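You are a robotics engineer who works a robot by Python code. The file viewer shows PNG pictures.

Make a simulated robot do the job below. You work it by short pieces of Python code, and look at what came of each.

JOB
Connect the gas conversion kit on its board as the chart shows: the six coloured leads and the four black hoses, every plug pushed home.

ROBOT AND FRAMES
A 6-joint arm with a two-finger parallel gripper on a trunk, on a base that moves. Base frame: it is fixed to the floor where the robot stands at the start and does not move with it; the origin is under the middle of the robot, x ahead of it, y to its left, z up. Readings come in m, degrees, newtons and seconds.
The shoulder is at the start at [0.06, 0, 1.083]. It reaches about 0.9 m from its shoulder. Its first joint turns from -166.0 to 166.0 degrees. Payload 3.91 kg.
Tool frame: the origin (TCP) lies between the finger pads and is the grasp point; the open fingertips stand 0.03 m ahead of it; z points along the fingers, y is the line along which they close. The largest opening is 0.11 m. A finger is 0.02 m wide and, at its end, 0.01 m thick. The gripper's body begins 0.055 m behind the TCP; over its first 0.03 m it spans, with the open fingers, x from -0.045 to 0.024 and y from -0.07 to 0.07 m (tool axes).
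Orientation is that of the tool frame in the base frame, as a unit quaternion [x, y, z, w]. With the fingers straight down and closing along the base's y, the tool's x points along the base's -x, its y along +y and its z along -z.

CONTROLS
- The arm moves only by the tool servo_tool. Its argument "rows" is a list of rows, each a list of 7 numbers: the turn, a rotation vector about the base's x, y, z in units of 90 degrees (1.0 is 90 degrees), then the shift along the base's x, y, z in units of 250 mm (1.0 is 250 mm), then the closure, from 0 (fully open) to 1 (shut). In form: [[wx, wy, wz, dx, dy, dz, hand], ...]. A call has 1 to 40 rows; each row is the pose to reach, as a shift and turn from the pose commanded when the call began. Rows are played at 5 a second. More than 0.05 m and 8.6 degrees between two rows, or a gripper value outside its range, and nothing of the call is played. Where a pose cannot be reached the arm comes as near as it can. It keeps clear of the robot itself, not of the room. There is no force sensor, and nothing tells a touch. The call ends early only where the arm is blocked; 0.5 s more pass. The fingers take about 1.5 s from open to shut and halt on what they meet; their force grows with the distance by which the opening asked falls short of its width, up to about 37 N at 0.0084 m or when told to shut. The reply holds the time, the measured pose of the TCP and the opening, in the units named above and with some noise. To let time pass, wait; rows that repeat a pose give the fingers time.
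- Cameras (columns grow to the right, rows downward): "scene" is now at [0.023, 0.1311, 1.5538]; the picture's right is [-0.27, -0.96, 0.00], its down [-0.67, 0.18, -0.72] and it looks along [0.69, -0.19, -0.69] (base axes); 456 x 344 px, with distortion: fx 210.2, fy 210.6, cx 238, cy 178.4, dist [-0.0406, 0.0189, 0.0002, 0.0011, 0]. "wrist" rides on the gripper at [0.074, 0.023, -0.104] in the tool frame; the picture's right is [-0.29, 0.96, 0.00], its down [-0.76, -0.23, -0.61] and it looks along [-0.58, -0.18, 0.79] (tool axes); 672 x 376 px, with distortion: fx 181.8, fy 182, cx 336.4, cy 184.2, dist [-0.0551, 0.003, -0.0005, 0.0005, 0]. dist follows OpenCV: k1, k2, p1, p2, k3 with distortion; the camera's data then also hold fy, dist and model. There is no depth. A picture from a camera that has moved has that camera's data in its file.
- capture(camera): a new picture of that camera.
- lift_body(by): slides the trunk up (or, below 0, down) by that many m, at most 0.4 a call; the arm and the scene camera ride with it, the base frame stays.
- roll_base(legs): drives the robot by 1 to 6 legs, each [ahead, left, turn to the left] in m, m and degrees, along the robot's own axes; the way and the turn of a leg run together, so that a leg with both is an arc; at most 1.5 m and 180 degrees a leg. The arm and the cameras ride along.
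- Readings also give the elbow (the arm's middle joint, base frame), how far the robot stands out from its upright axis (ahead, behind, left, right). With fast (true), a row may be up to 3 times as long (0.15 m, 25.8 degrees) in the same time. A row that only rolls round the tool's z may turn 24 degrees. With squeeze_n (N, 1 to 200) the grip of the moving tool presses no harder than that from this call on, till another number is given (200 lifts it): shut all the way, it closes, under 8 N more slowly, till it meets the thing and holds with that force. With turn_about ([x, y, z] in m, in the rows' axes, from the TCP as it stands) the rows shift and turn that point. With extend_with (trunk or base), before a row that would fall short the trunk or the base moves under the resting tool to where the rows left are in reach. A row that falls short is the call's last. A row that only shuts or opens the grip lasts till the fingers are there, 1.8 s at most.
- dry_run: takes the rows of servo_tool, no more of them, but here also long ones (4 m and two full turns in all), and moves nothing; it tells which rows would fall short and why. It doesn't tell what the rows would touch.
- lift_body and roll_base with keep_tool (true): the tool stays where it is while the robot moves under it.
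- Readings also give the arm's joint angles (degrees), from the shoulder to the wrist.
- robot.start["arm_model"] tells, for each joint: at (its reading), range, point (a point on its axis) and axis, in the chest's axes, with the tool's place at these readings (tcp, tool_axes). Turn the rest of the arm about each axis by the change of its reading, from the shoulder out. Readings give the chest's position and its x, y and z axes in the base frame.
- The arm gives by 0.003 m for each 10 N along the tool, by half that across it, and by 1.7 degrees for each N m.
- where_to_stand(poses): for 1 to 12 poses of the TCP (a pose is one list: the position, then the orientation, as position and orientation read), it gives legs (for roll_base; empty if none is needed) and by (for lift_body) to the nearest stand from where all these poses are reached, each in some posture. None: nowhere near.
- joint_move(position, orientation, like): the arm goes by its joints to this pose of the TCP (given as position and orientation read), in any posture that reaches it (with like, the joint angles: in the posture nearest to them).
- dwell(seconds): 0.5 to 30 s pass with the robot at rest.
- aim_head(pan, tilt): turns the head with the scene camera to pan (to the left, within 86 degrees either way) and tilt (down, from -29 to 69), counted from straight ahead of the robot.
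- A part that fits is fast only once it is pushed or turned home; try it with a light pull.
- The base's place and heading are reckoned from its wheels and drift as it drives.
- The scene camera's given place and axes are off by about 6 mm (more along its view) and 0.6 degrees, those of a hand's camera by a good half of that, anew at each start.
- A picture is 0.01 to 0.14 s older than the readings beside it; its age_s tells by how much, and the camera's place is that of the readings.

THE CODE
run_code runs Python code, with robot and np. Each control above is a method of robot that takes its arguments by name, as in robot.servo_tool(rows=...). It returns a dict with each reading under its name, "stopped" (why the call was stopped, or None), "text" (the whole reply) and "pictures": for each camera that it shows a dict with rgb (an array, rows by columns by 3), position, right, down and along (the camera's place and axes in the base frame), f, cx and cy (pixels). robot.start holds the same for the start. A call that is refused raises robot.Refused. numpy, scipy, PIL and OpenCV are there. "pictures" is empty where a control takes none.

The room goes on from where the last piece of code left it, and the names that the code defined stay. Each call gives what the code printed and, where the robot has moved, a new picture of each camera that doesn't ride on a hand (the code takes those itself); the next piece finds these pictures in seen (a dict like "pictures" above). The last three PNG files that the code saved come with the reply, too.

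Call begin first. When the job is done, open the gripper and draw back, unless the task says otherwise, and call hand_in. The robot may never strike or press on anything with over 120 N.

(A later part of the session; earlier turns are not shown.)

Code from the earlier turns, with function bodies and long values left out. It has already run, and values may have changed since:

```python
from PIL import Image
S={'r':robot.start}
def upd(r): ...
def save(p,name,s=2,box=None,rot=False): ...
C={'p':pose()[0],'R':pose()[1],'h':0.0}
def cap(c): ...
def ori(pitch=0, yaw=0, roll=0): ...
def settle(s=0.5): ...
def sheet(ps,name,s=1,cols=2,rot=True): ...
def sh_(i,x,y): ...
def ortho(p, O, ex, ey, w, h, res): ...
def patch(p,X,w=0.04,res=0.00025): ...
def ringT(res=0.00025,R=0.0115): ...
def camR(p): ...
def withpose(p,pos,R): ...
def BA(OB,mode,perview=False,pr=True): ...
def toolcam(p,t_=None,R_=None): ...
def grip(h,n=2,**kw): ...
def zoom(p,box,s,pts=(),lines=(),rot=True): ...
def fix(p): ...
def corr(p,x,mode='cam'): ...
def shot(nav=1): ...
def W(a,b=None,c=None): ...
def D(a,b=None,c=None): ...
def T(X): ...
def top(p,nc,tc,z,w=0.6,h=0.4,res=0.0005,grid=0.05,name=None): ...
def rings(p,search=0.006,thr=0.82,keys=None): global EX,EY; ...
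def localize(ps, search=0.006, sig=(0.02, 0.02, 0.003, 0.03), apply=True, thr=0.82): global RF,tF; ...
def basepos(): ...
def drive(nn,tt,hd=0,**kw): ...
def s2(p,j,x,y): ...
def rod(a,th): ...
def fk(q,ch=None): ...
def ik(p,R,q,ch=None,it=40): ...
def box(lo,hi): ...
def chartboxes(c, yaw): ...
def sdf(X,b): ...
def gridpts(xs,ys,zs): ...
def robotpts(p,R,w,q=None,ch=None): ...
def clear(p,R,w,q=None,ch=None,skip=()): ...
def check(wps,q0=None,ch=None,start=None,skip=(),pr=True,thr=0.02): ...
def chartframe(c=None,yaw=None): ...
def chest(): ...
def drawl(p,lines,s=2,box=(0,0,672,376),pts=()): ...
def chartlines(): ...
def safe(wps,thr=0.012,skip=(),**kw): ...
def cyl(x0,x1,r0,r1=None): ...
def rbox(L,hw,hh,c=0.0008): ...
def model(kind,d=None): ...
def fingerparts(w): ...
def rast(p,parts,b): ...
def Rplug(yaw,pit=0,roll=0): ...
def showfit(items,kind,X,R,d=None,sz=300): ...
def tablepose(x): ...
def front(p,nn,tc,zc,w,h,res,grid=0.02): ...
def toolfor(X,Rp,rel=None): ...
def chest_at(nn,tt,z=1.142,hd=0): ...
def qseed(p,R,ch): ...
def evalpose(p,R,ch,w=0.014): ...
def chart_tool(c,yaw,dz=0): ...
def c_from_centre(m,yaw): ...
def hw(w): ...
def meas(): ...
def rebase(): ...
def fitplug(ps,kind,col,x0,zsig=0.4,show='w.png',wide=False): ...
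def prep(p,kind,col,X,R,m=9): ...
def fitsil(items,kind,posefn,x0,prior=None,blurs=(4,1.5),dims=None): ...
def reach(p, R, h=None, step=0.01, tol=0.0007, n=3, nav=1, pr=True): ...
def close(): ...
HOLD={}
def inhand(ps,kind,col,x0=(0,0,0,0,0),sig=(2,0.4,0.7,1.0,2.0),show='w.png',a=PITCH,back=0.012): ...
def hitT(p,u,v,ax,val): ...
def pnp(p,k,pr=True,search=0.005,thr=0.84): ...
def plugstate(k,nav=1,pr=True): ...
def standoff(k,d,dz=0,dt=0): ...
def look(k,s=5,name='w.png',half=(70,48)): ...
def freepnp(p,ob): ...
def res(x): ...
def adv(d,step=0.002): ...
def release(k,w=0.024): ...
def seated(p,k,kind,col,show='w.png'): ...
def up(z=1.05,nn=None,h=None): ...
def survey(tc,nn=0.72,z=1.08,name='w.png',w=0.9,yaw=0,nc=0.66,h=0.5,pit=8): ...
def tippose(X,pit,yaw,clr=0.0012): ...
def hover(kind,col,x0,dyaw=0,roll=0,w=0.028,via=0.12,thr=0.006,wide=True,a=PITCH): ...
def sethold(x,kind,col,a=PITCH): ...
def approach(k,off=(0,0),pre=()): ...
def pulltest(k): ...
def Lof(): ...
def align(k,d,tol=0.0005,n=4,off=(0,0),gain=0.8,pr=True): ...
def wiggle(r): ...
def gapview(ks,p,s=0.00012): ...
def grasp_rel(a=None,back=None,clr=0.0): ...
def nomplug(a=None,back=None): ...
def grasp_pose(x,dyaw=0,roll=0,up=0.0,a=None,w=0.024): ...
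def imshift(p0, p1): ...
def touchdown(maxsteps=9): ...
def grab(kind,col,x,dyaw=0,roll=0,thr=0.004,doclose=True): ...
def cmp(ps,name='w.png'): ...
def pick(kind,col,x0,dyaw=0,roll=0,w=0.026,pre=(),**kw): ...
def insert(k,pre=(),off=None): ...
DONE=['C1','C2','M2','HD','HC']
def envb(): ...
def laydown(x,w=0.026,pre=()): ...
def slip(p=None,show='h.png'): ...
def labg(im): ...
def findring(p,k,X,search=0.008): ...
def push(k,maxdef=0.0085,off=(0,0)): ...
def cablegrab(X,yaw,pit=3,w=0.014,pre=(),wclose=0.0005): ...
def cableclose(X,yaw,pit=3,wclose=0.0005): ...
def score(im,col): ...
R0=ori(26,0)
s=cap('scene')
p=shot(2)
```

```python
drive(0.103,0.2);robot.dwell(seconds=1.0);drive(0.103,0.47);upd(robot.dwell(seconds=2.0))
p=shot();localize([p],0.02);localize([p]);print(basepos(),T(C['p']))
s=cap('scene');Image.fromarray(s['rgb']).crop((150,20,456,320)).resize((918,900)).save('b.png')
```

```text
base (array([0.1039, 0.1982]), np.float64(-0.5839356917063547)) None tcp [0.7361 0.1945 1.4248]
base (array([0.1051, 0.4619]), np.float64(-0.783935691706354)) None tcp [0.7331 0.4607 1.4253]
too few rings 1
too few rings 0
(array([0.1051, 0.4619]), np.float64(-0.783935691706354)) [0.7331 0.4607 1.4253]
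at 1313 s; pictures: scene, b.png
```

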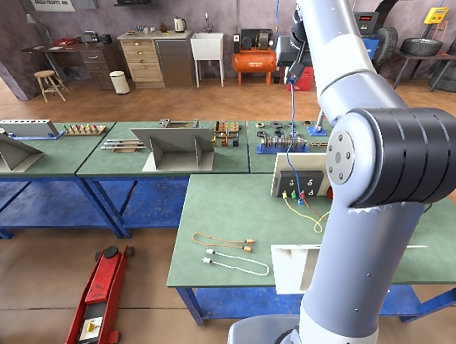

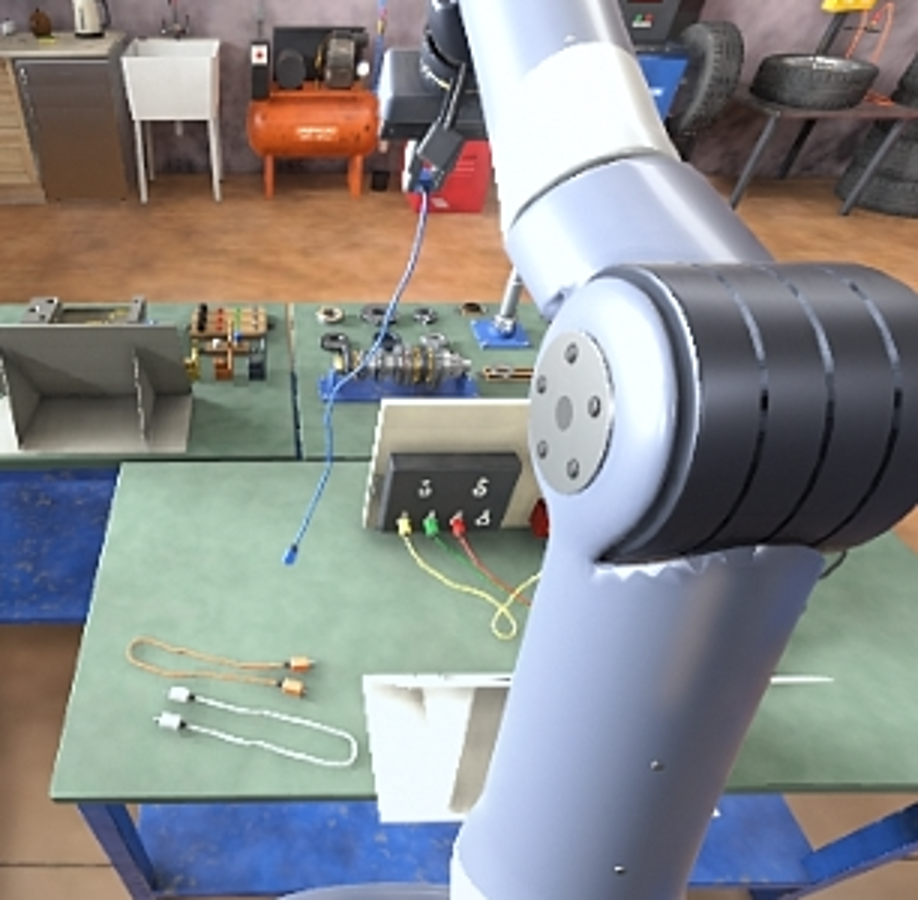

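```python
upd(robot.dwell(seconds=3.0))
safe([(W(0.765,0.56,1.35),R0,1.0)],step=0.008,quiet=True);upd(robot.dwell(seconds=3.0))
s=cap('scene');Image.fromarray(s['rgb']).crop((150,20,456,320)).resize((918,900)).save('a.png')
safe([(W(0.77,0.555,1.29),R0,1.0),(W(0.765,0.51,1.23),R0,1.0)],step=0.012,quiet=True);settle()
s=cap('scene');Image.fromarray(s['rgb']).crop((150,20,456,320)).resize((918,900)).save('b.png')
p=shot();localize([p],0.02);localize([p]);print(basepos(),T(C['p']))
```

```text
loc: 2 rings d mm [-5.3 -7.5  0.6] yaw 0.03 rms 0.07
loc: 2 rings d mm [-0.1  0.2  0.3] yaw 0.01 rms 0.04
(array([0.1107, 0.4696]), np.float64(-0.8223321717460053)) [0.7706 0.5173 1.2291]
at 1333 s; pictures: scene, a.png, b.png
```

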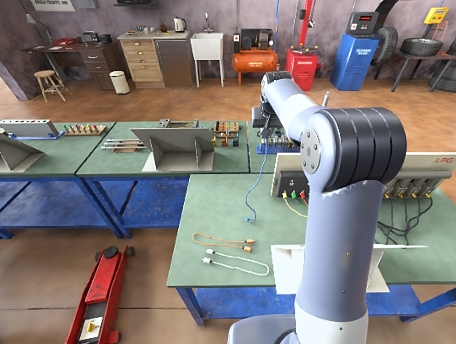

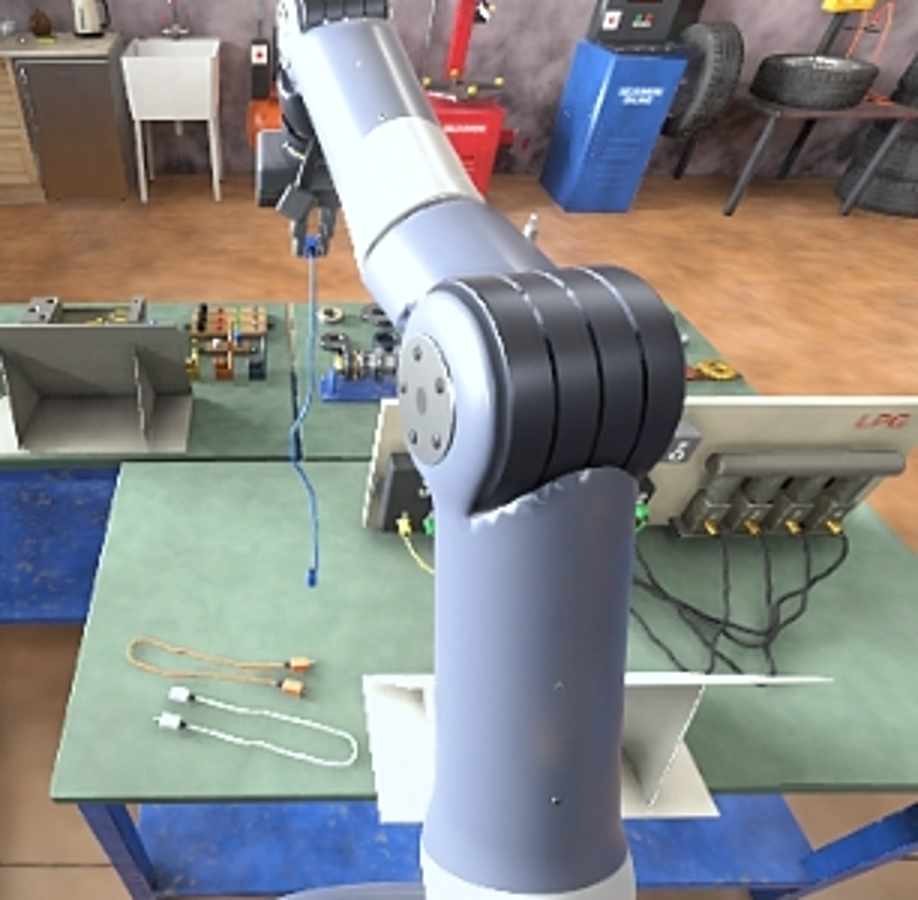

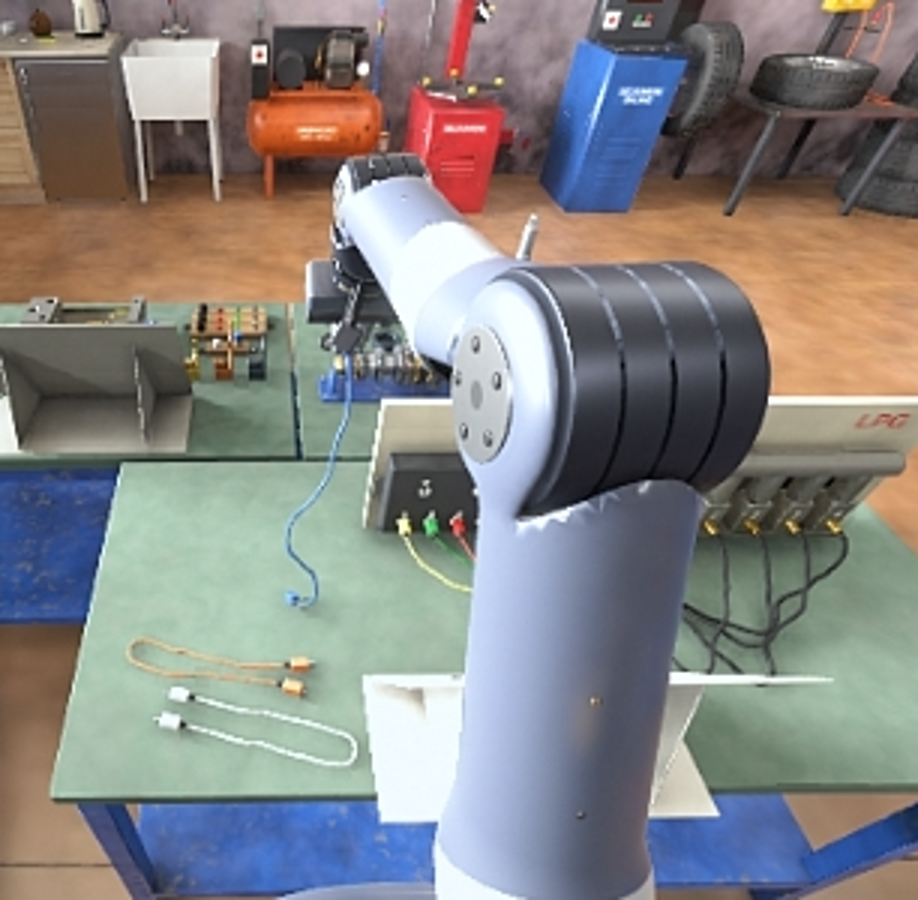

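```python
safe([(W(0.75,0.39,1.14),R0,1.0)],step=0.015,quiet=True);settle()
p=shot(2);localize([p],0.02);localize([p])
safe([(W(0.74,0.26,0.98),R0,1.0)],step=0.015,quiet=True);settle()
p=shot(2);localize([p],0.02);localize([p]);save(p,'a.png',2,rot=True)
print(S['r']['width'],basepos());slip(p)
```

```text
loc: 9 rings d mm [ 0.2 -1.2 -0.2] yaw -0.03 rms 0.09
loc: 9 rings d mm [ 0. -0. -0.] yaw 0.00 rms 0.09
loc: 16 rings d mm [ 0.5  0.2 -1.1] yaw -0.07 rms 0.09
loc: 16 rings d mm [ 0.  0. -0.] yaw -0.00 rms 0.09
0.0127 (array([0.1095, 0.4695]), np.float64(-0.7279746602021433))
inhand [ 0.28 -0.12  0.26  0.16 -0.  ] cost 2.8
inhand [ 0.28 -0.12  0.87  0.16  0.  ] cost 4.0
slip z 0.6
at 1341 s; pictures: scene, a.png, h.png
```

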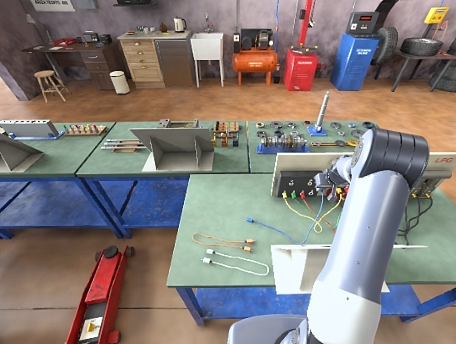

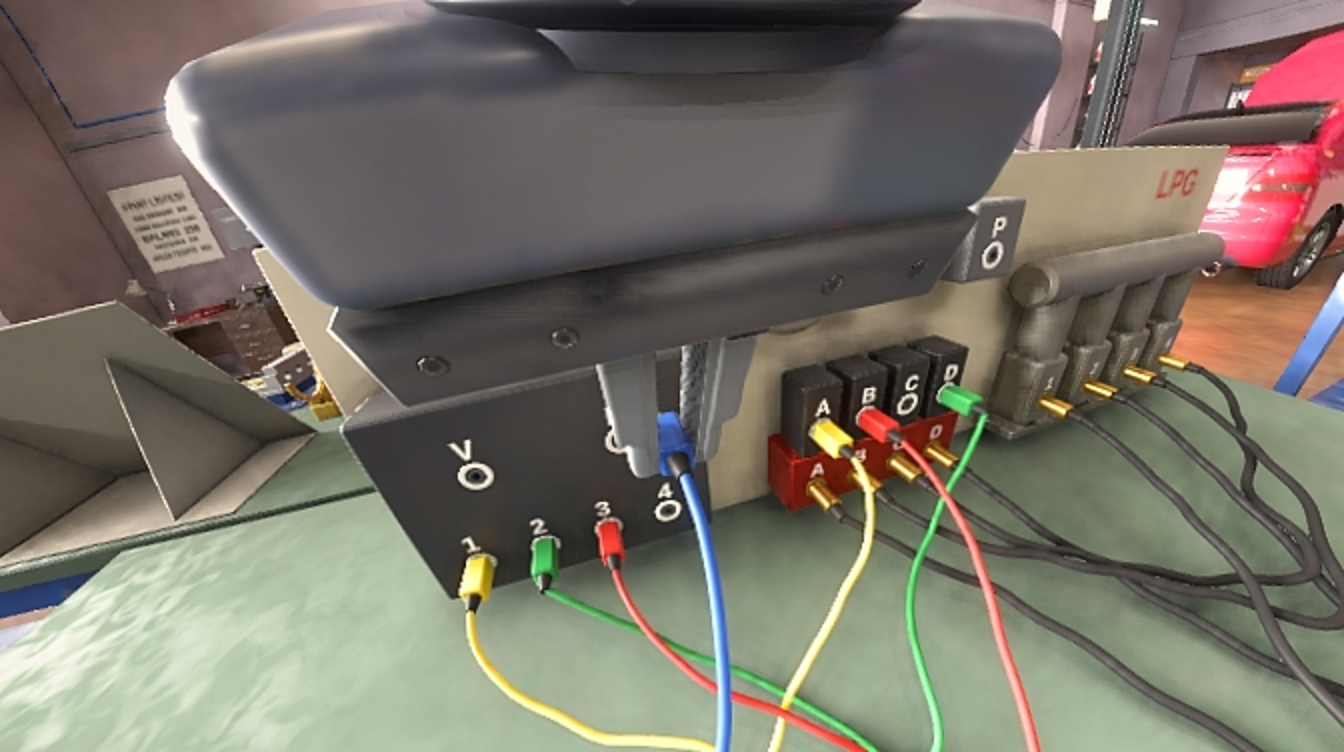

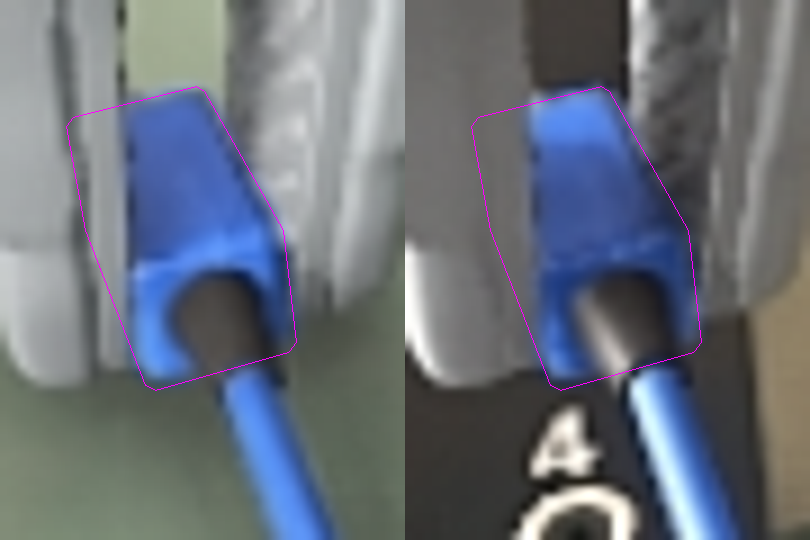

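```python
ok=insert('C4',off=(0,-0.0008))
```

```text
loc: 7 rings d mm [-0.4 -0.   0.3] yaw 0.06 rms 0.09
face n -39.6 | tip t -0.29 z -2.24 | yaw -0.2 pitch 0.1  [HAl HBl HCl HDl RDl M1l C1l] shift [ 0.1  0.1 -0.1] sd [0.3 0.3 0.2] rms 0.1
face n -20.6 | tip t -0.10 z 1.07 | yaw -0.2 pitch 0.1  [P HAl HBl HDl RCl RDl M1l C3l C2l C1l] shift [ 0.1  0.2 -0.1] sd [0.3 0.2 0.2] rms 0.2
face n -20.6 | tip t -0.10 z 1.08 | yaw -0.2 pitch 0.1  [P HAl HBl HDl RCl RDl M1l C3l C2l C1l] shift [ 0.1  0.2 -0.1] sd [0.3 0.2 0.2] rms 0.2
face n -13.2 | tip t -0.05 z -0.28 | yaw -0.2 pitch 0.2  [P HAl HBl HDl RCl RDl M1l C3l C2l] shift [-0.   0.  -0.2] sd [0.4 0.2 0.2] rms 0.2
face n -11.7 | tip t -0.30 z -1.30 | yaw -0.2 pitch 0.2  [P HAl HBl HDl RCl RDl M1l C3l C2l] shift [ 0.5 -0.3  0.1] sd [0.4 0.2 0.2] rms 0.2
face n -11.7 | tip t -0.32 z -1.30 | yaw -0.2 pitch 0.2  [P HAl HBl HDl RCl RDl M1l C3l C2l] shift [ 0.4 -0.3  0.1] sd [0.4 0.2 0.2] rms 0.2
push face(defl|t,z): -7.8(1.1|0.1,-0.9) -6.6(1.9|0.1,-0.8) -5.2(3.5|0.1,-0.8) -3.5(4.8|0.1,-0.9) 0.2(4.1|0.1,-0.8) 0.3(5.8|0.1,-0.8) 0.3(7.6|0.1,-0.8)
unloaded face n 0.5
ok True width 0.0127
at 1358 s; pictures: scene, w.png, h.png
```

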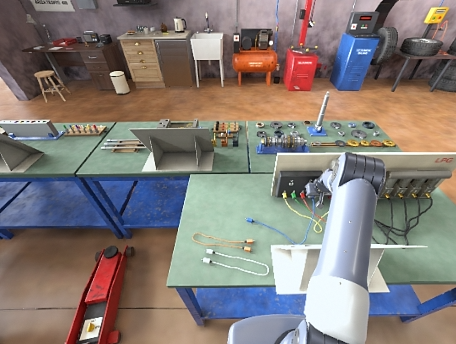

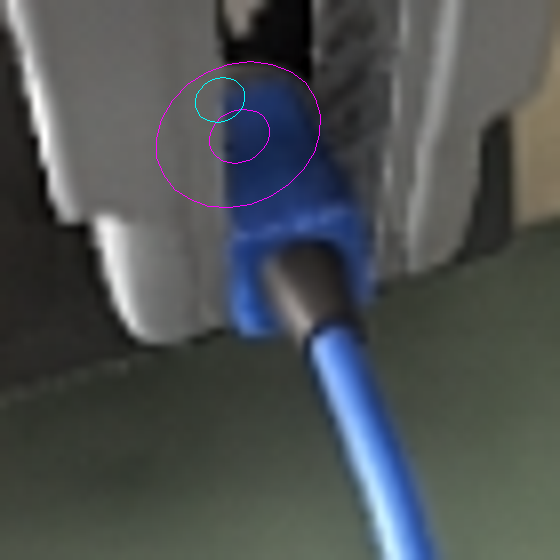

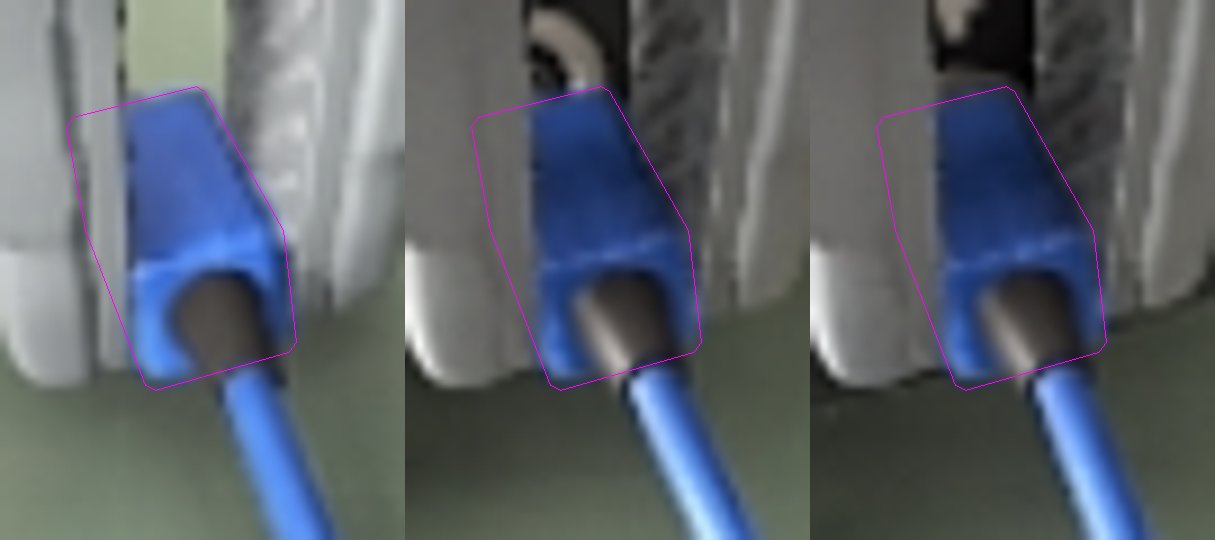

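```python
f=pulltest('C4')
if f>-0.001:
    release('C4');DONE.append('C4');up(1.08)
    p=survey(0.58,nn=0.70,z=1.10,nc=0.64,w=0.6,h=0.4,pit=0)
```

```text
after light pull: face n 0.5
too few rings 1
at 1368 s; pictures: scene, w.png
```

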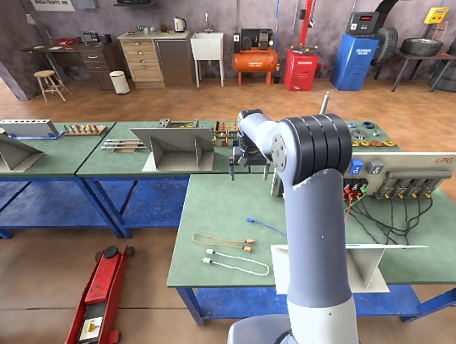

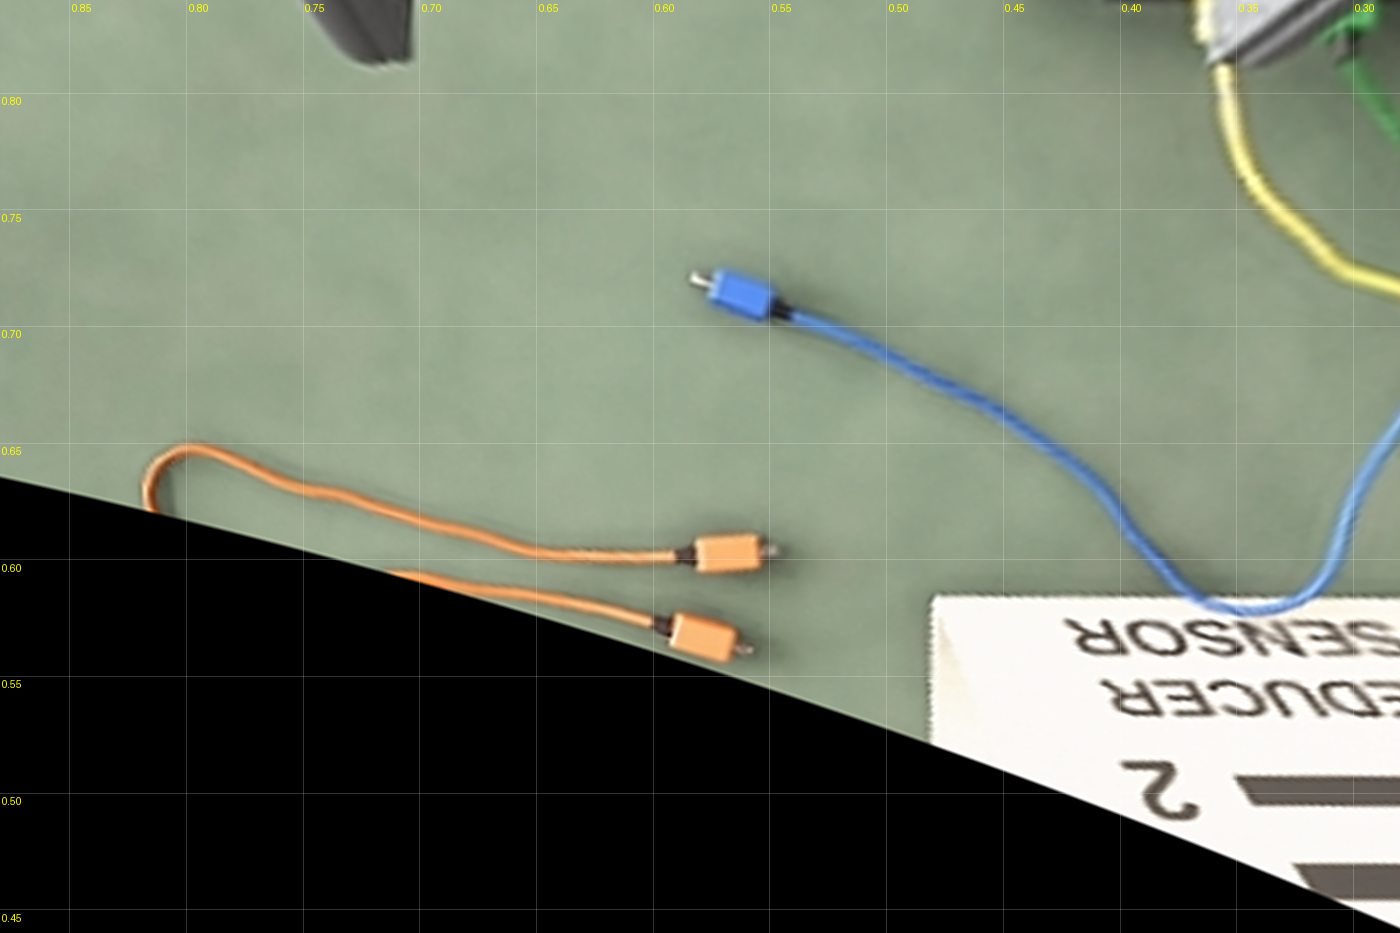

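```python
x=pick('lead','blue',[718,575,787,71,0],pre=[(W(0.72,0.58,1.03),ori(26,40),hw(0.026))]);print(x)
Image.open('w.png').save('w3.png')
if S['r']['width']>0.012 and S['r']['width']<0.015:
    safe([(W(0.725,0.53,0.93),ori(26,62),1.0),(W(0.735,0.43,1.05),ori(26,20),1.0),(W(0.735,0.29,1.13),R0,1.0)],step=0.015,astep=5,quiet=True);settle()
    p=shot(3);x0=HOLD['x'].copy();xx=inhand([p],'lead','blue',x0=x0,sig=(1.5,0.1,0.1,0.2,0.5),show=None);print(x0,xx);cmp([HOLD['pic'],p],'h.png')
    save(p,'a.png',2,rot=True)
```

```text
too few rings 0
plug [719.4 575.  786.9  67.3   0. ] cost 9.5
plug [719.4 575.  786.9  67.2   0. ] cost 9.5
 reach err [-0.9  0.7  0.5] [ 0.  -0.   0.4]
 reach err [-0.4 -0.2 -1.4] [ 0.  -0.  -0.1]
touch 1.2:(0.72,1.48) -0.2:(0.23,1.29) -0.5:(-0.22,0.44) -0.5:(-0.03,0.01) -0.5:(-0.02,-0.03)
inhand [ 0.62  0.34 -0.01  0.68 -0.03] cost 5.6
width 0.013
inhand [ 0.56 -0.13  0.01  0.19 -0.07] cost 5.3
lifted, width 0.013
[719.3698 574.9795 786.9333  67.246    0.0125]
inhand [ 0.48 -0.12  0.    0.18 -0.07] cost 4.3
[ 0.5909 -0.1     0.      0.15    0.    ] [ 0.4825 -0.1217  0.0043  0.1831 -0.0678]
at 1393 s; pictures: scene, w3.png, h.png, a.png
```

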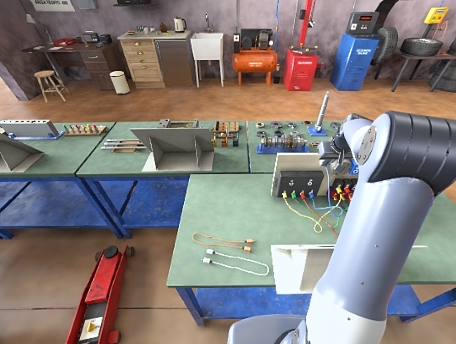

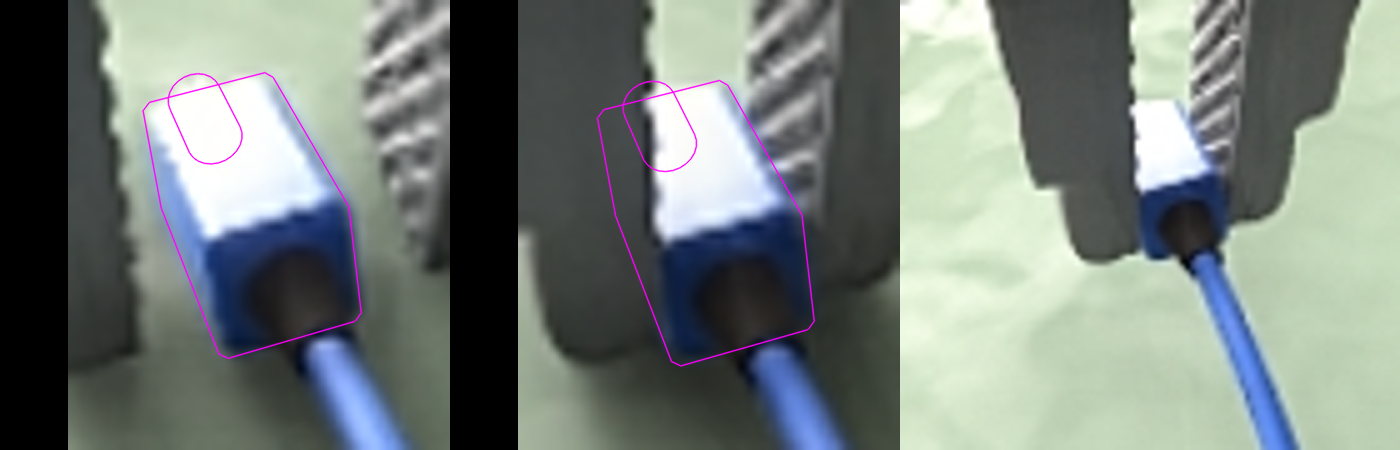

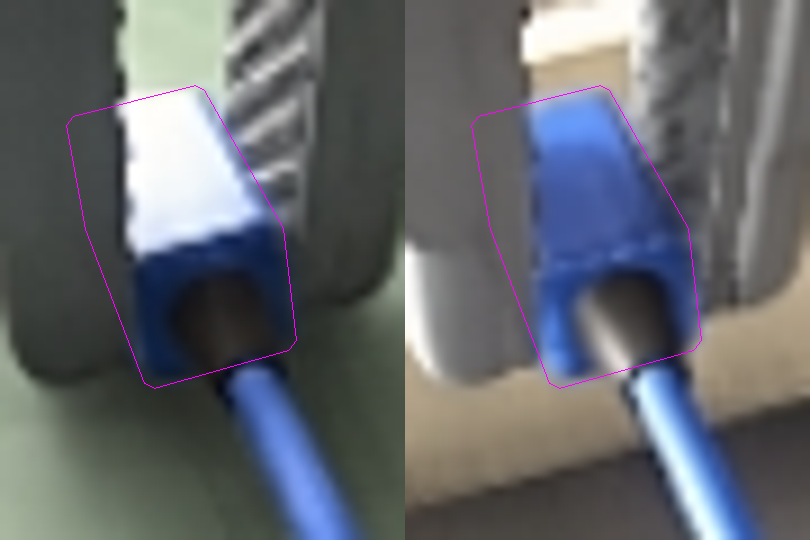

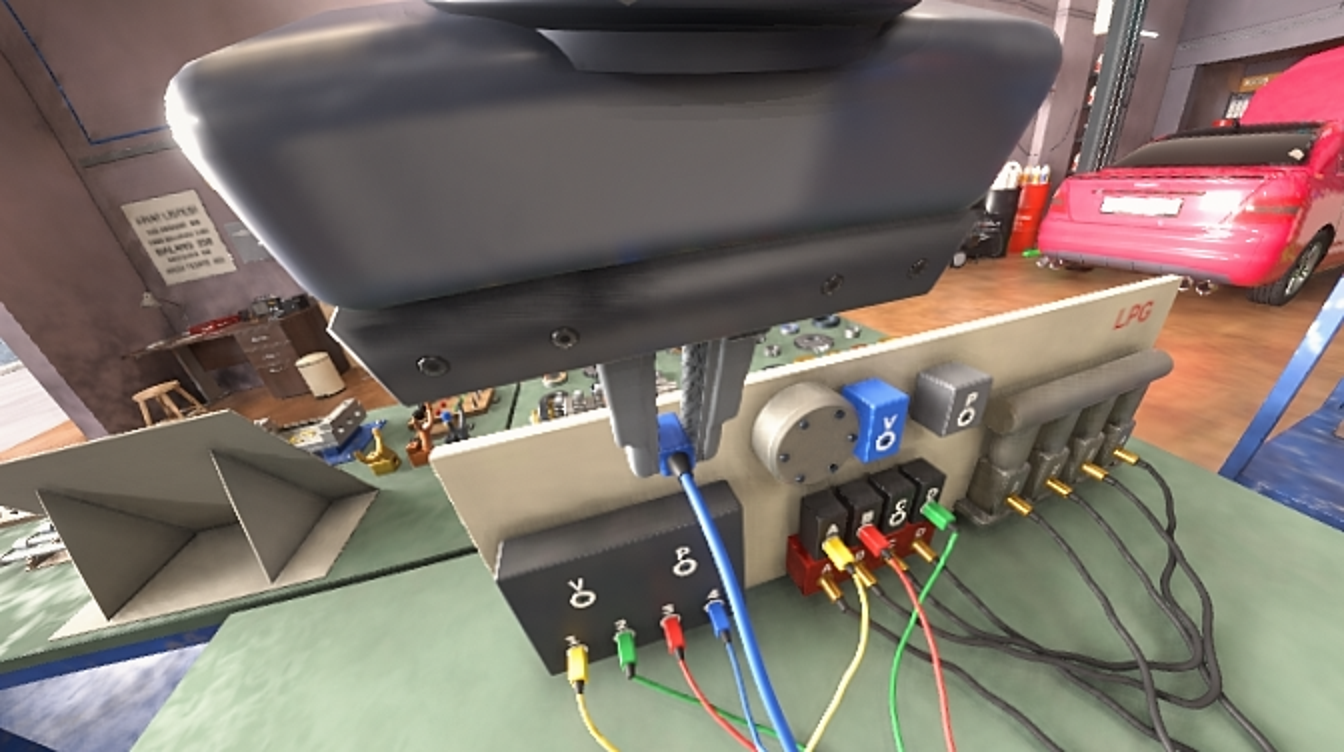

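```python
sethold((0.5,-0.1,0,0.15,0),'lead','blue');HOLD['pic']=p
drive(0.103,0.24)
p=shot();localize([p],0.02);localize([p]);print(basepos())
check([(W(0.735,0.053,1.04),R0,1.0),(*standoff('RC',0.075,0.025),1.0),(*standoff('RC',0.0),1.0)])
safe([(W(0.735,0.053,1.0),R0,1.0),(*standoff('RC',0.06,0.04),1.0)],step=0.015,quiet=True);settle()
p=shot(2);localize([p],0.012);save(p,'a.png',2,rot=True);cmp([HOLD['pic'],p],'h.png')
```

```text
base (array([0.101 , 0.2437]), np.float64(-0.8925075066081618)) None tcp [0.7261 0.0595 1.1288]
loc: 16 rings d mm [-0.1 -0.8 -0.1] yaw -0.21 rms 0.12
loc: 16 rings d mm [ 0. -0.  0.] yaw 0.00 rms 0.12
(array([0.1008, 0.242 ]), np.float64(-0.68588978550126))
ikerr 0.0000 jump 5 lim 51 q [ 18.  67.  60.  16.  30. -31.] {'finger/parts': 5, 'finger/plugs': 17, 'body/parts': 7}
loc: 13 rings d mm [-0.2  0.1 -1.1] yaw 0.11 rms 0.11
at 1399 s; pictures: scene, a.png, h.png
```

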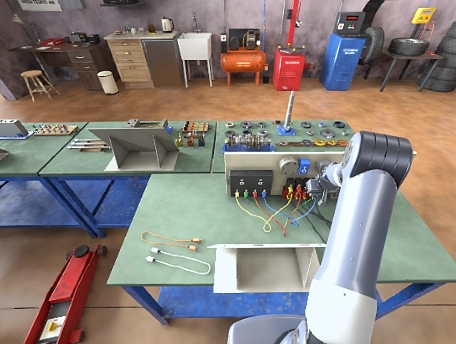

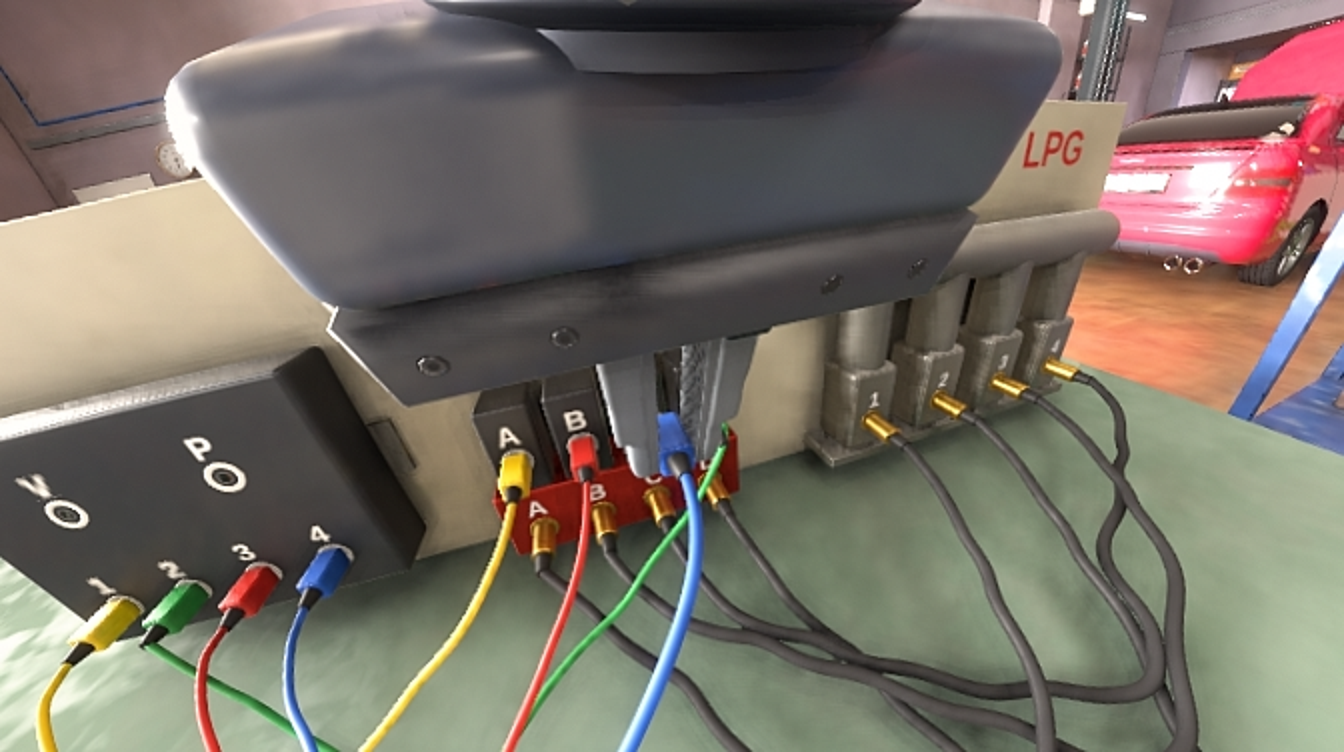

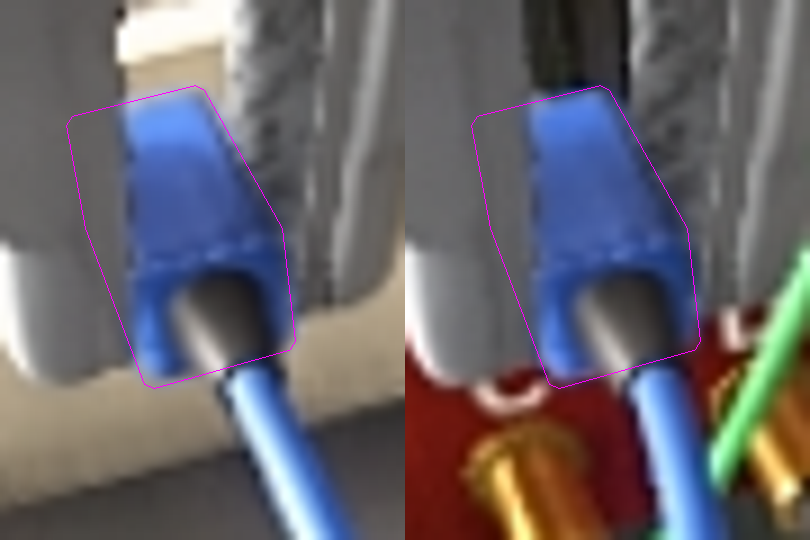

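```python
ok=insert('RC',off=(0,-0.0008))
```

```text
loc: 11 rings d mm [1.  1.  2.4] yaw 0.00 rms 0.13
face n -41.4 | tip t -1.70 z -1.03 | yaw -0.1 pitch 0.1  [CP HAl HBl M1l M2l M3l M4l C4l C3l C2l CPl] shift [0.  0.2 0. ] sd [0.2 0.2 0.2] rms 0.2
face n -20.2 | tip t -0.10 z -1.75 | yaw -0.1 pitch 0.1  [CP HAl HBl HDl RAl RBl M1l M2l M3l M4l C4l C3l C2l CPl] shift [1.5 0.4 0.8] sd [0.1 0.1 0.1] rms 0.2
face n -20.1 | tip t -0.10 z -1.76 | yaw -0.1 pitch 0.1  [CP HAl HBl HDl RAl RBl M1l M2l M3l M4l C4l C3l C2l CPl] shift [1.5 0.4 0.8] sd [0.1 0.1 0.1] rms 0.2
face n -10.9 | tip t -0.44 z -1.09 | yaw -0.1 pitch 0.1  [CP HAl HBl HDl RAl RBl M1l M2l M3l M4l C4l C3l] shift [1.2 0.2 1.3] sd [0.2 0.2 0.1] rms 0.3
face n -12.0 | tip t 0.60 z -0.99 | yaw -0.1 pitch 0.1  [CP HAl HBl HDl RAl RBl M1l C4l C3l] shift [2.3 0.5 1.5] sd [0.2 0.2 0.2] rms 0.3
face n -11.9 | tip t -0.47 z -1.07 | yaw -0.1 pitch 0.1  [CP HAl HBl HDl RAl RBl M1l M2l C4l C3l] shift [1.4 0.8 0.9] sd [0.2 0.2 0.2] rms 0.3
push face(defl|t,z): -8.1(1.4|0.1,-0.5) -6.2(1.5|0.1,-0.7) -4.7(3.0|0.1,-0.7) -3.5(4.8|0.0,-0.7) -0.0(4.3|0.0,-0.8) 0.8(5.3|0.0,-0.8) 0.9(7.0|0.0,-0.8)
unloaded face n 0.9
ok True width 0.013
at 1417 s; pictures: scene, w.png, h.png
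```

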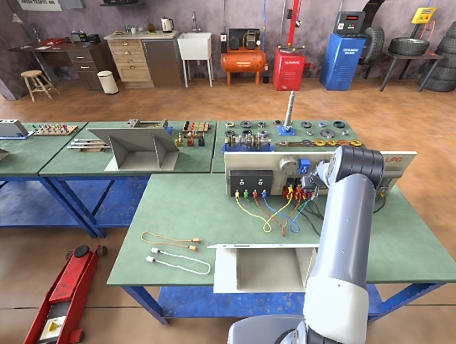

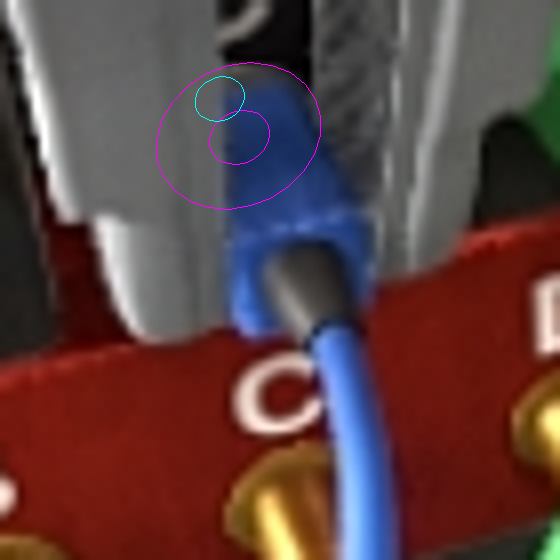

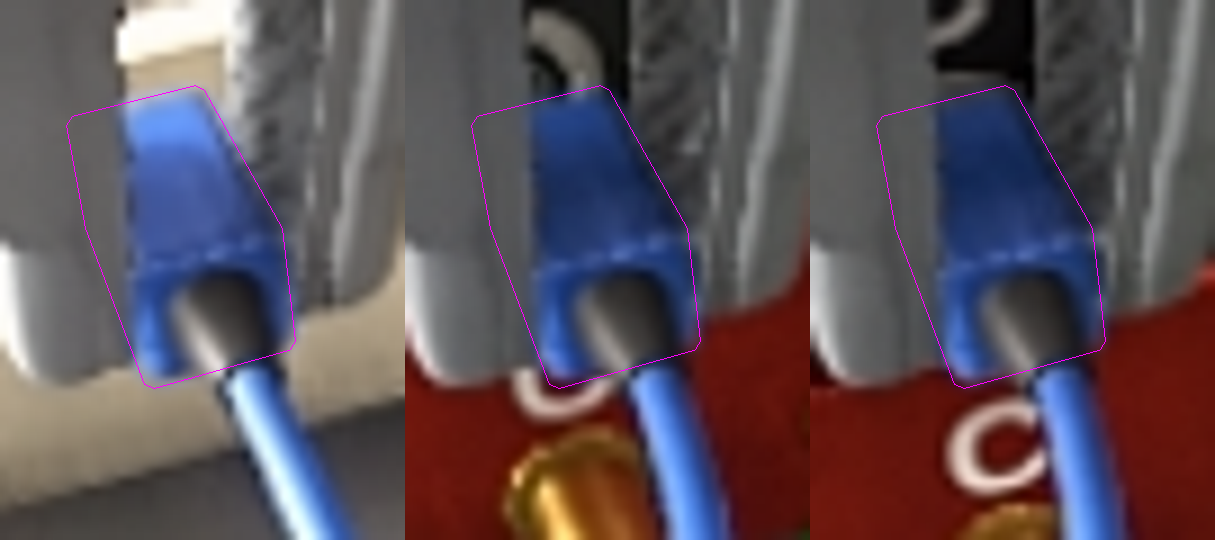

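```python
f=pulltest('RC')
if f>-0.001:
    release('RC',0.022);DONE.append('RC')
    ims=[]
    for tt,zz,ks in [(0.175,0.955,['RC','RB','RA']),(0.0,0.955,['RA','RB','RC','RD'])]:
        safe([(W(0.755,T(C['p'])[1],0.97),R0,1.0),(W(0.755,tt,0.97),R0,1.0),(W(0.775,tt,zz),R0,1.0)],thr=0.008,quiet=True,step=0.03);settle();p=shot(3)
        ims.append(gapview(ks,p));save(p,'a.png',2,rot=True)
    Image.fromarray(ims[0]).save('w.png');Image.fromarray(ims[1]).save('w2.png')
```

```text
after light pull: face n 0.9
at 1428 s; pictures: scene, a.png, w.png, w2.png
```

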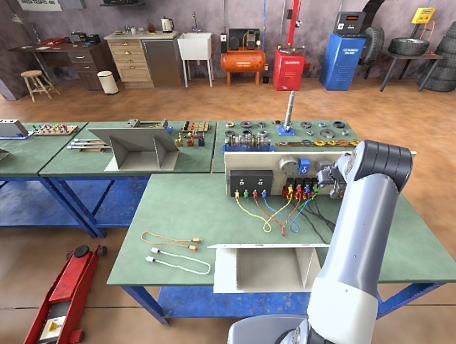

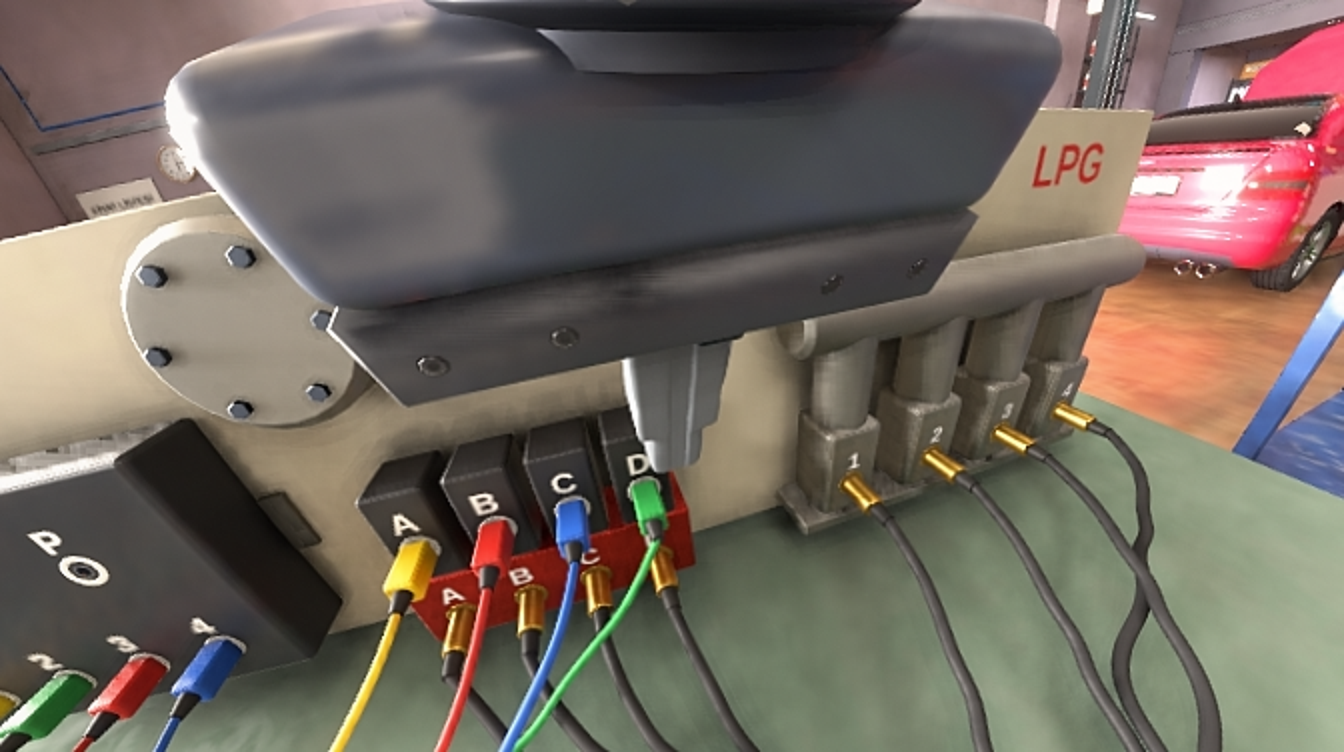

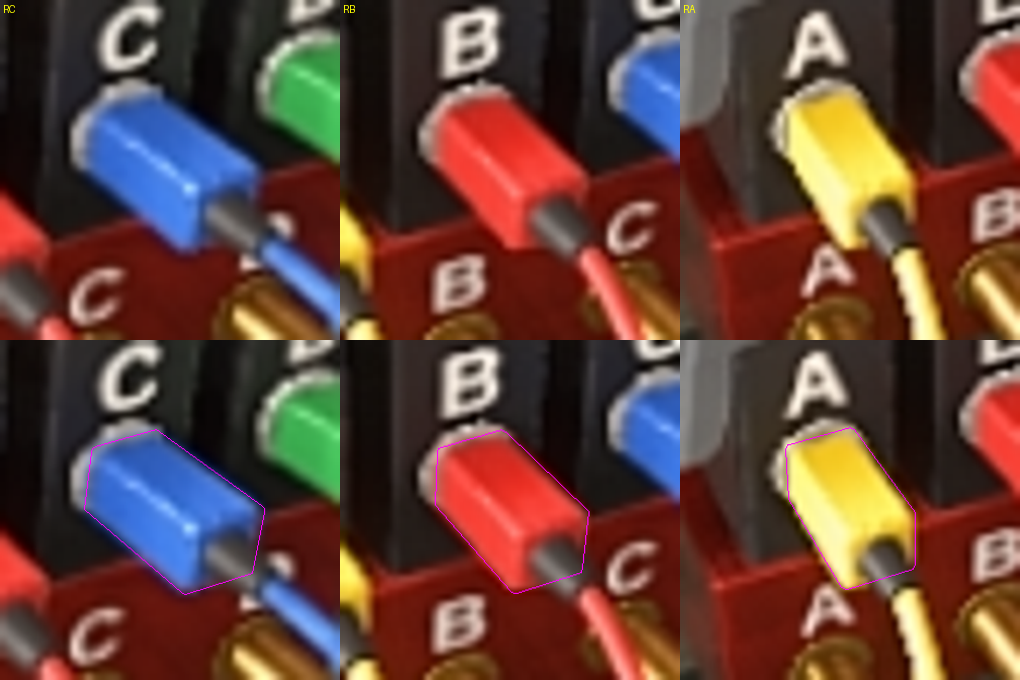

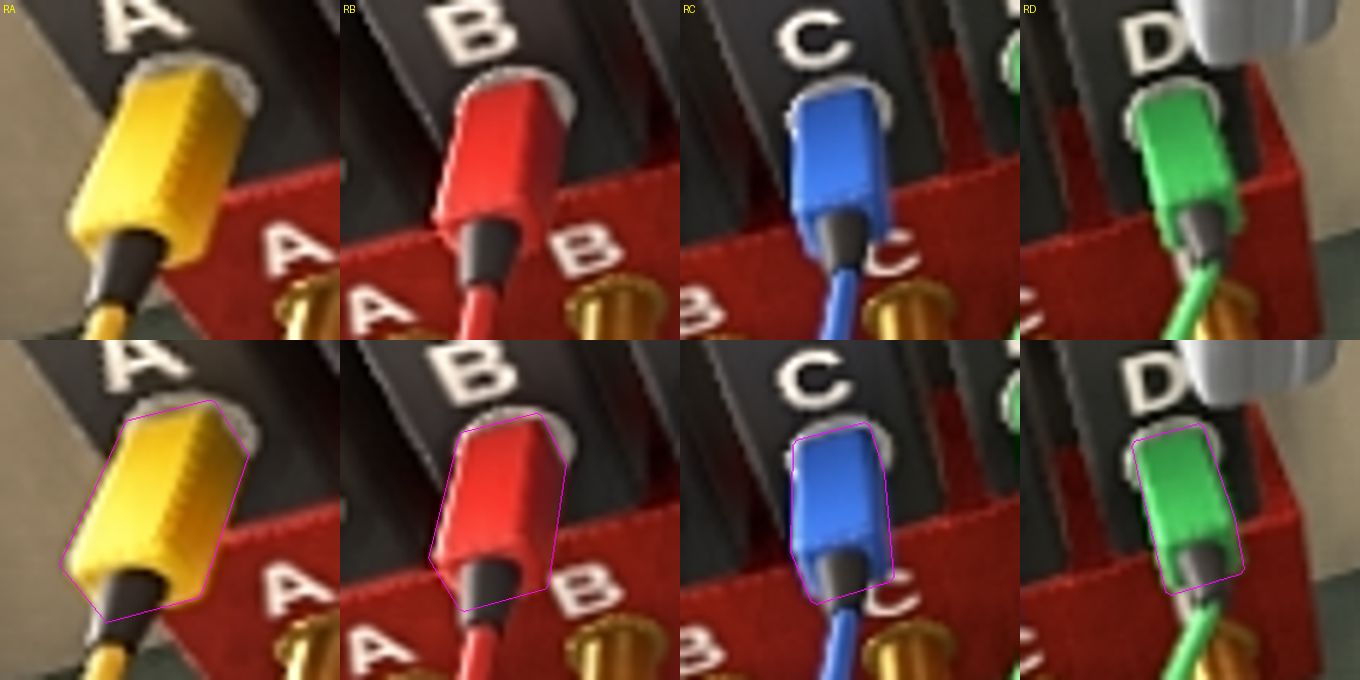

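```python
safe([(W(0.755,0.0,0.98),R0,1.0),(W(0.755,0.225,0.98),R0,1.0),(W(0.775,0.225,0.925),R0,1.0)],thr=0.008,quiet=True,step=0.03);settle();p=shot(3)
Image.fromarray(gapview(['C1','C2','C3','C4'],p)).save('w2.png')
up(1.15,0.72);drive(0.09,0.55);p=shot();localize([p],0.02);localize([p])
safe([(W(0.72,0.45,1.12),ori(15,0),0.0)],quiet=True);settle();p=shot(2);localize([p],0.02);localize([p]);print(basepos())
p=survey(0.66,nn=0.60,z=1.12,nc=0.58,w=0.6,h=0.4,pit=0)
```

```text
base (array([0.0844, 0.5381]), np.float64(-0.6963585735587721)) None tcp [0.7038 0.5244 1.1508]
loc: 4 rings d mm [-3.3 -4.6 -0.3] yaw -0.15 rms 0.08
loc: 5 rings d mm [ 0.1 -0.1 -0.2] yaw -0.02 rms 0.07
loc: 5 rings d mm [-1.3 -0.5 -0. ] yaw -0.01 rms 0.08
loc: 5 rings d mm [ 0. -0. -0.] yaw -0.00 rms 0.08
(array([0.088 , 0.5409]), np.float64(-0.5088555230973633))
too few rings 0
at 1440 s; pictures: scene, w2.png, w.png
```

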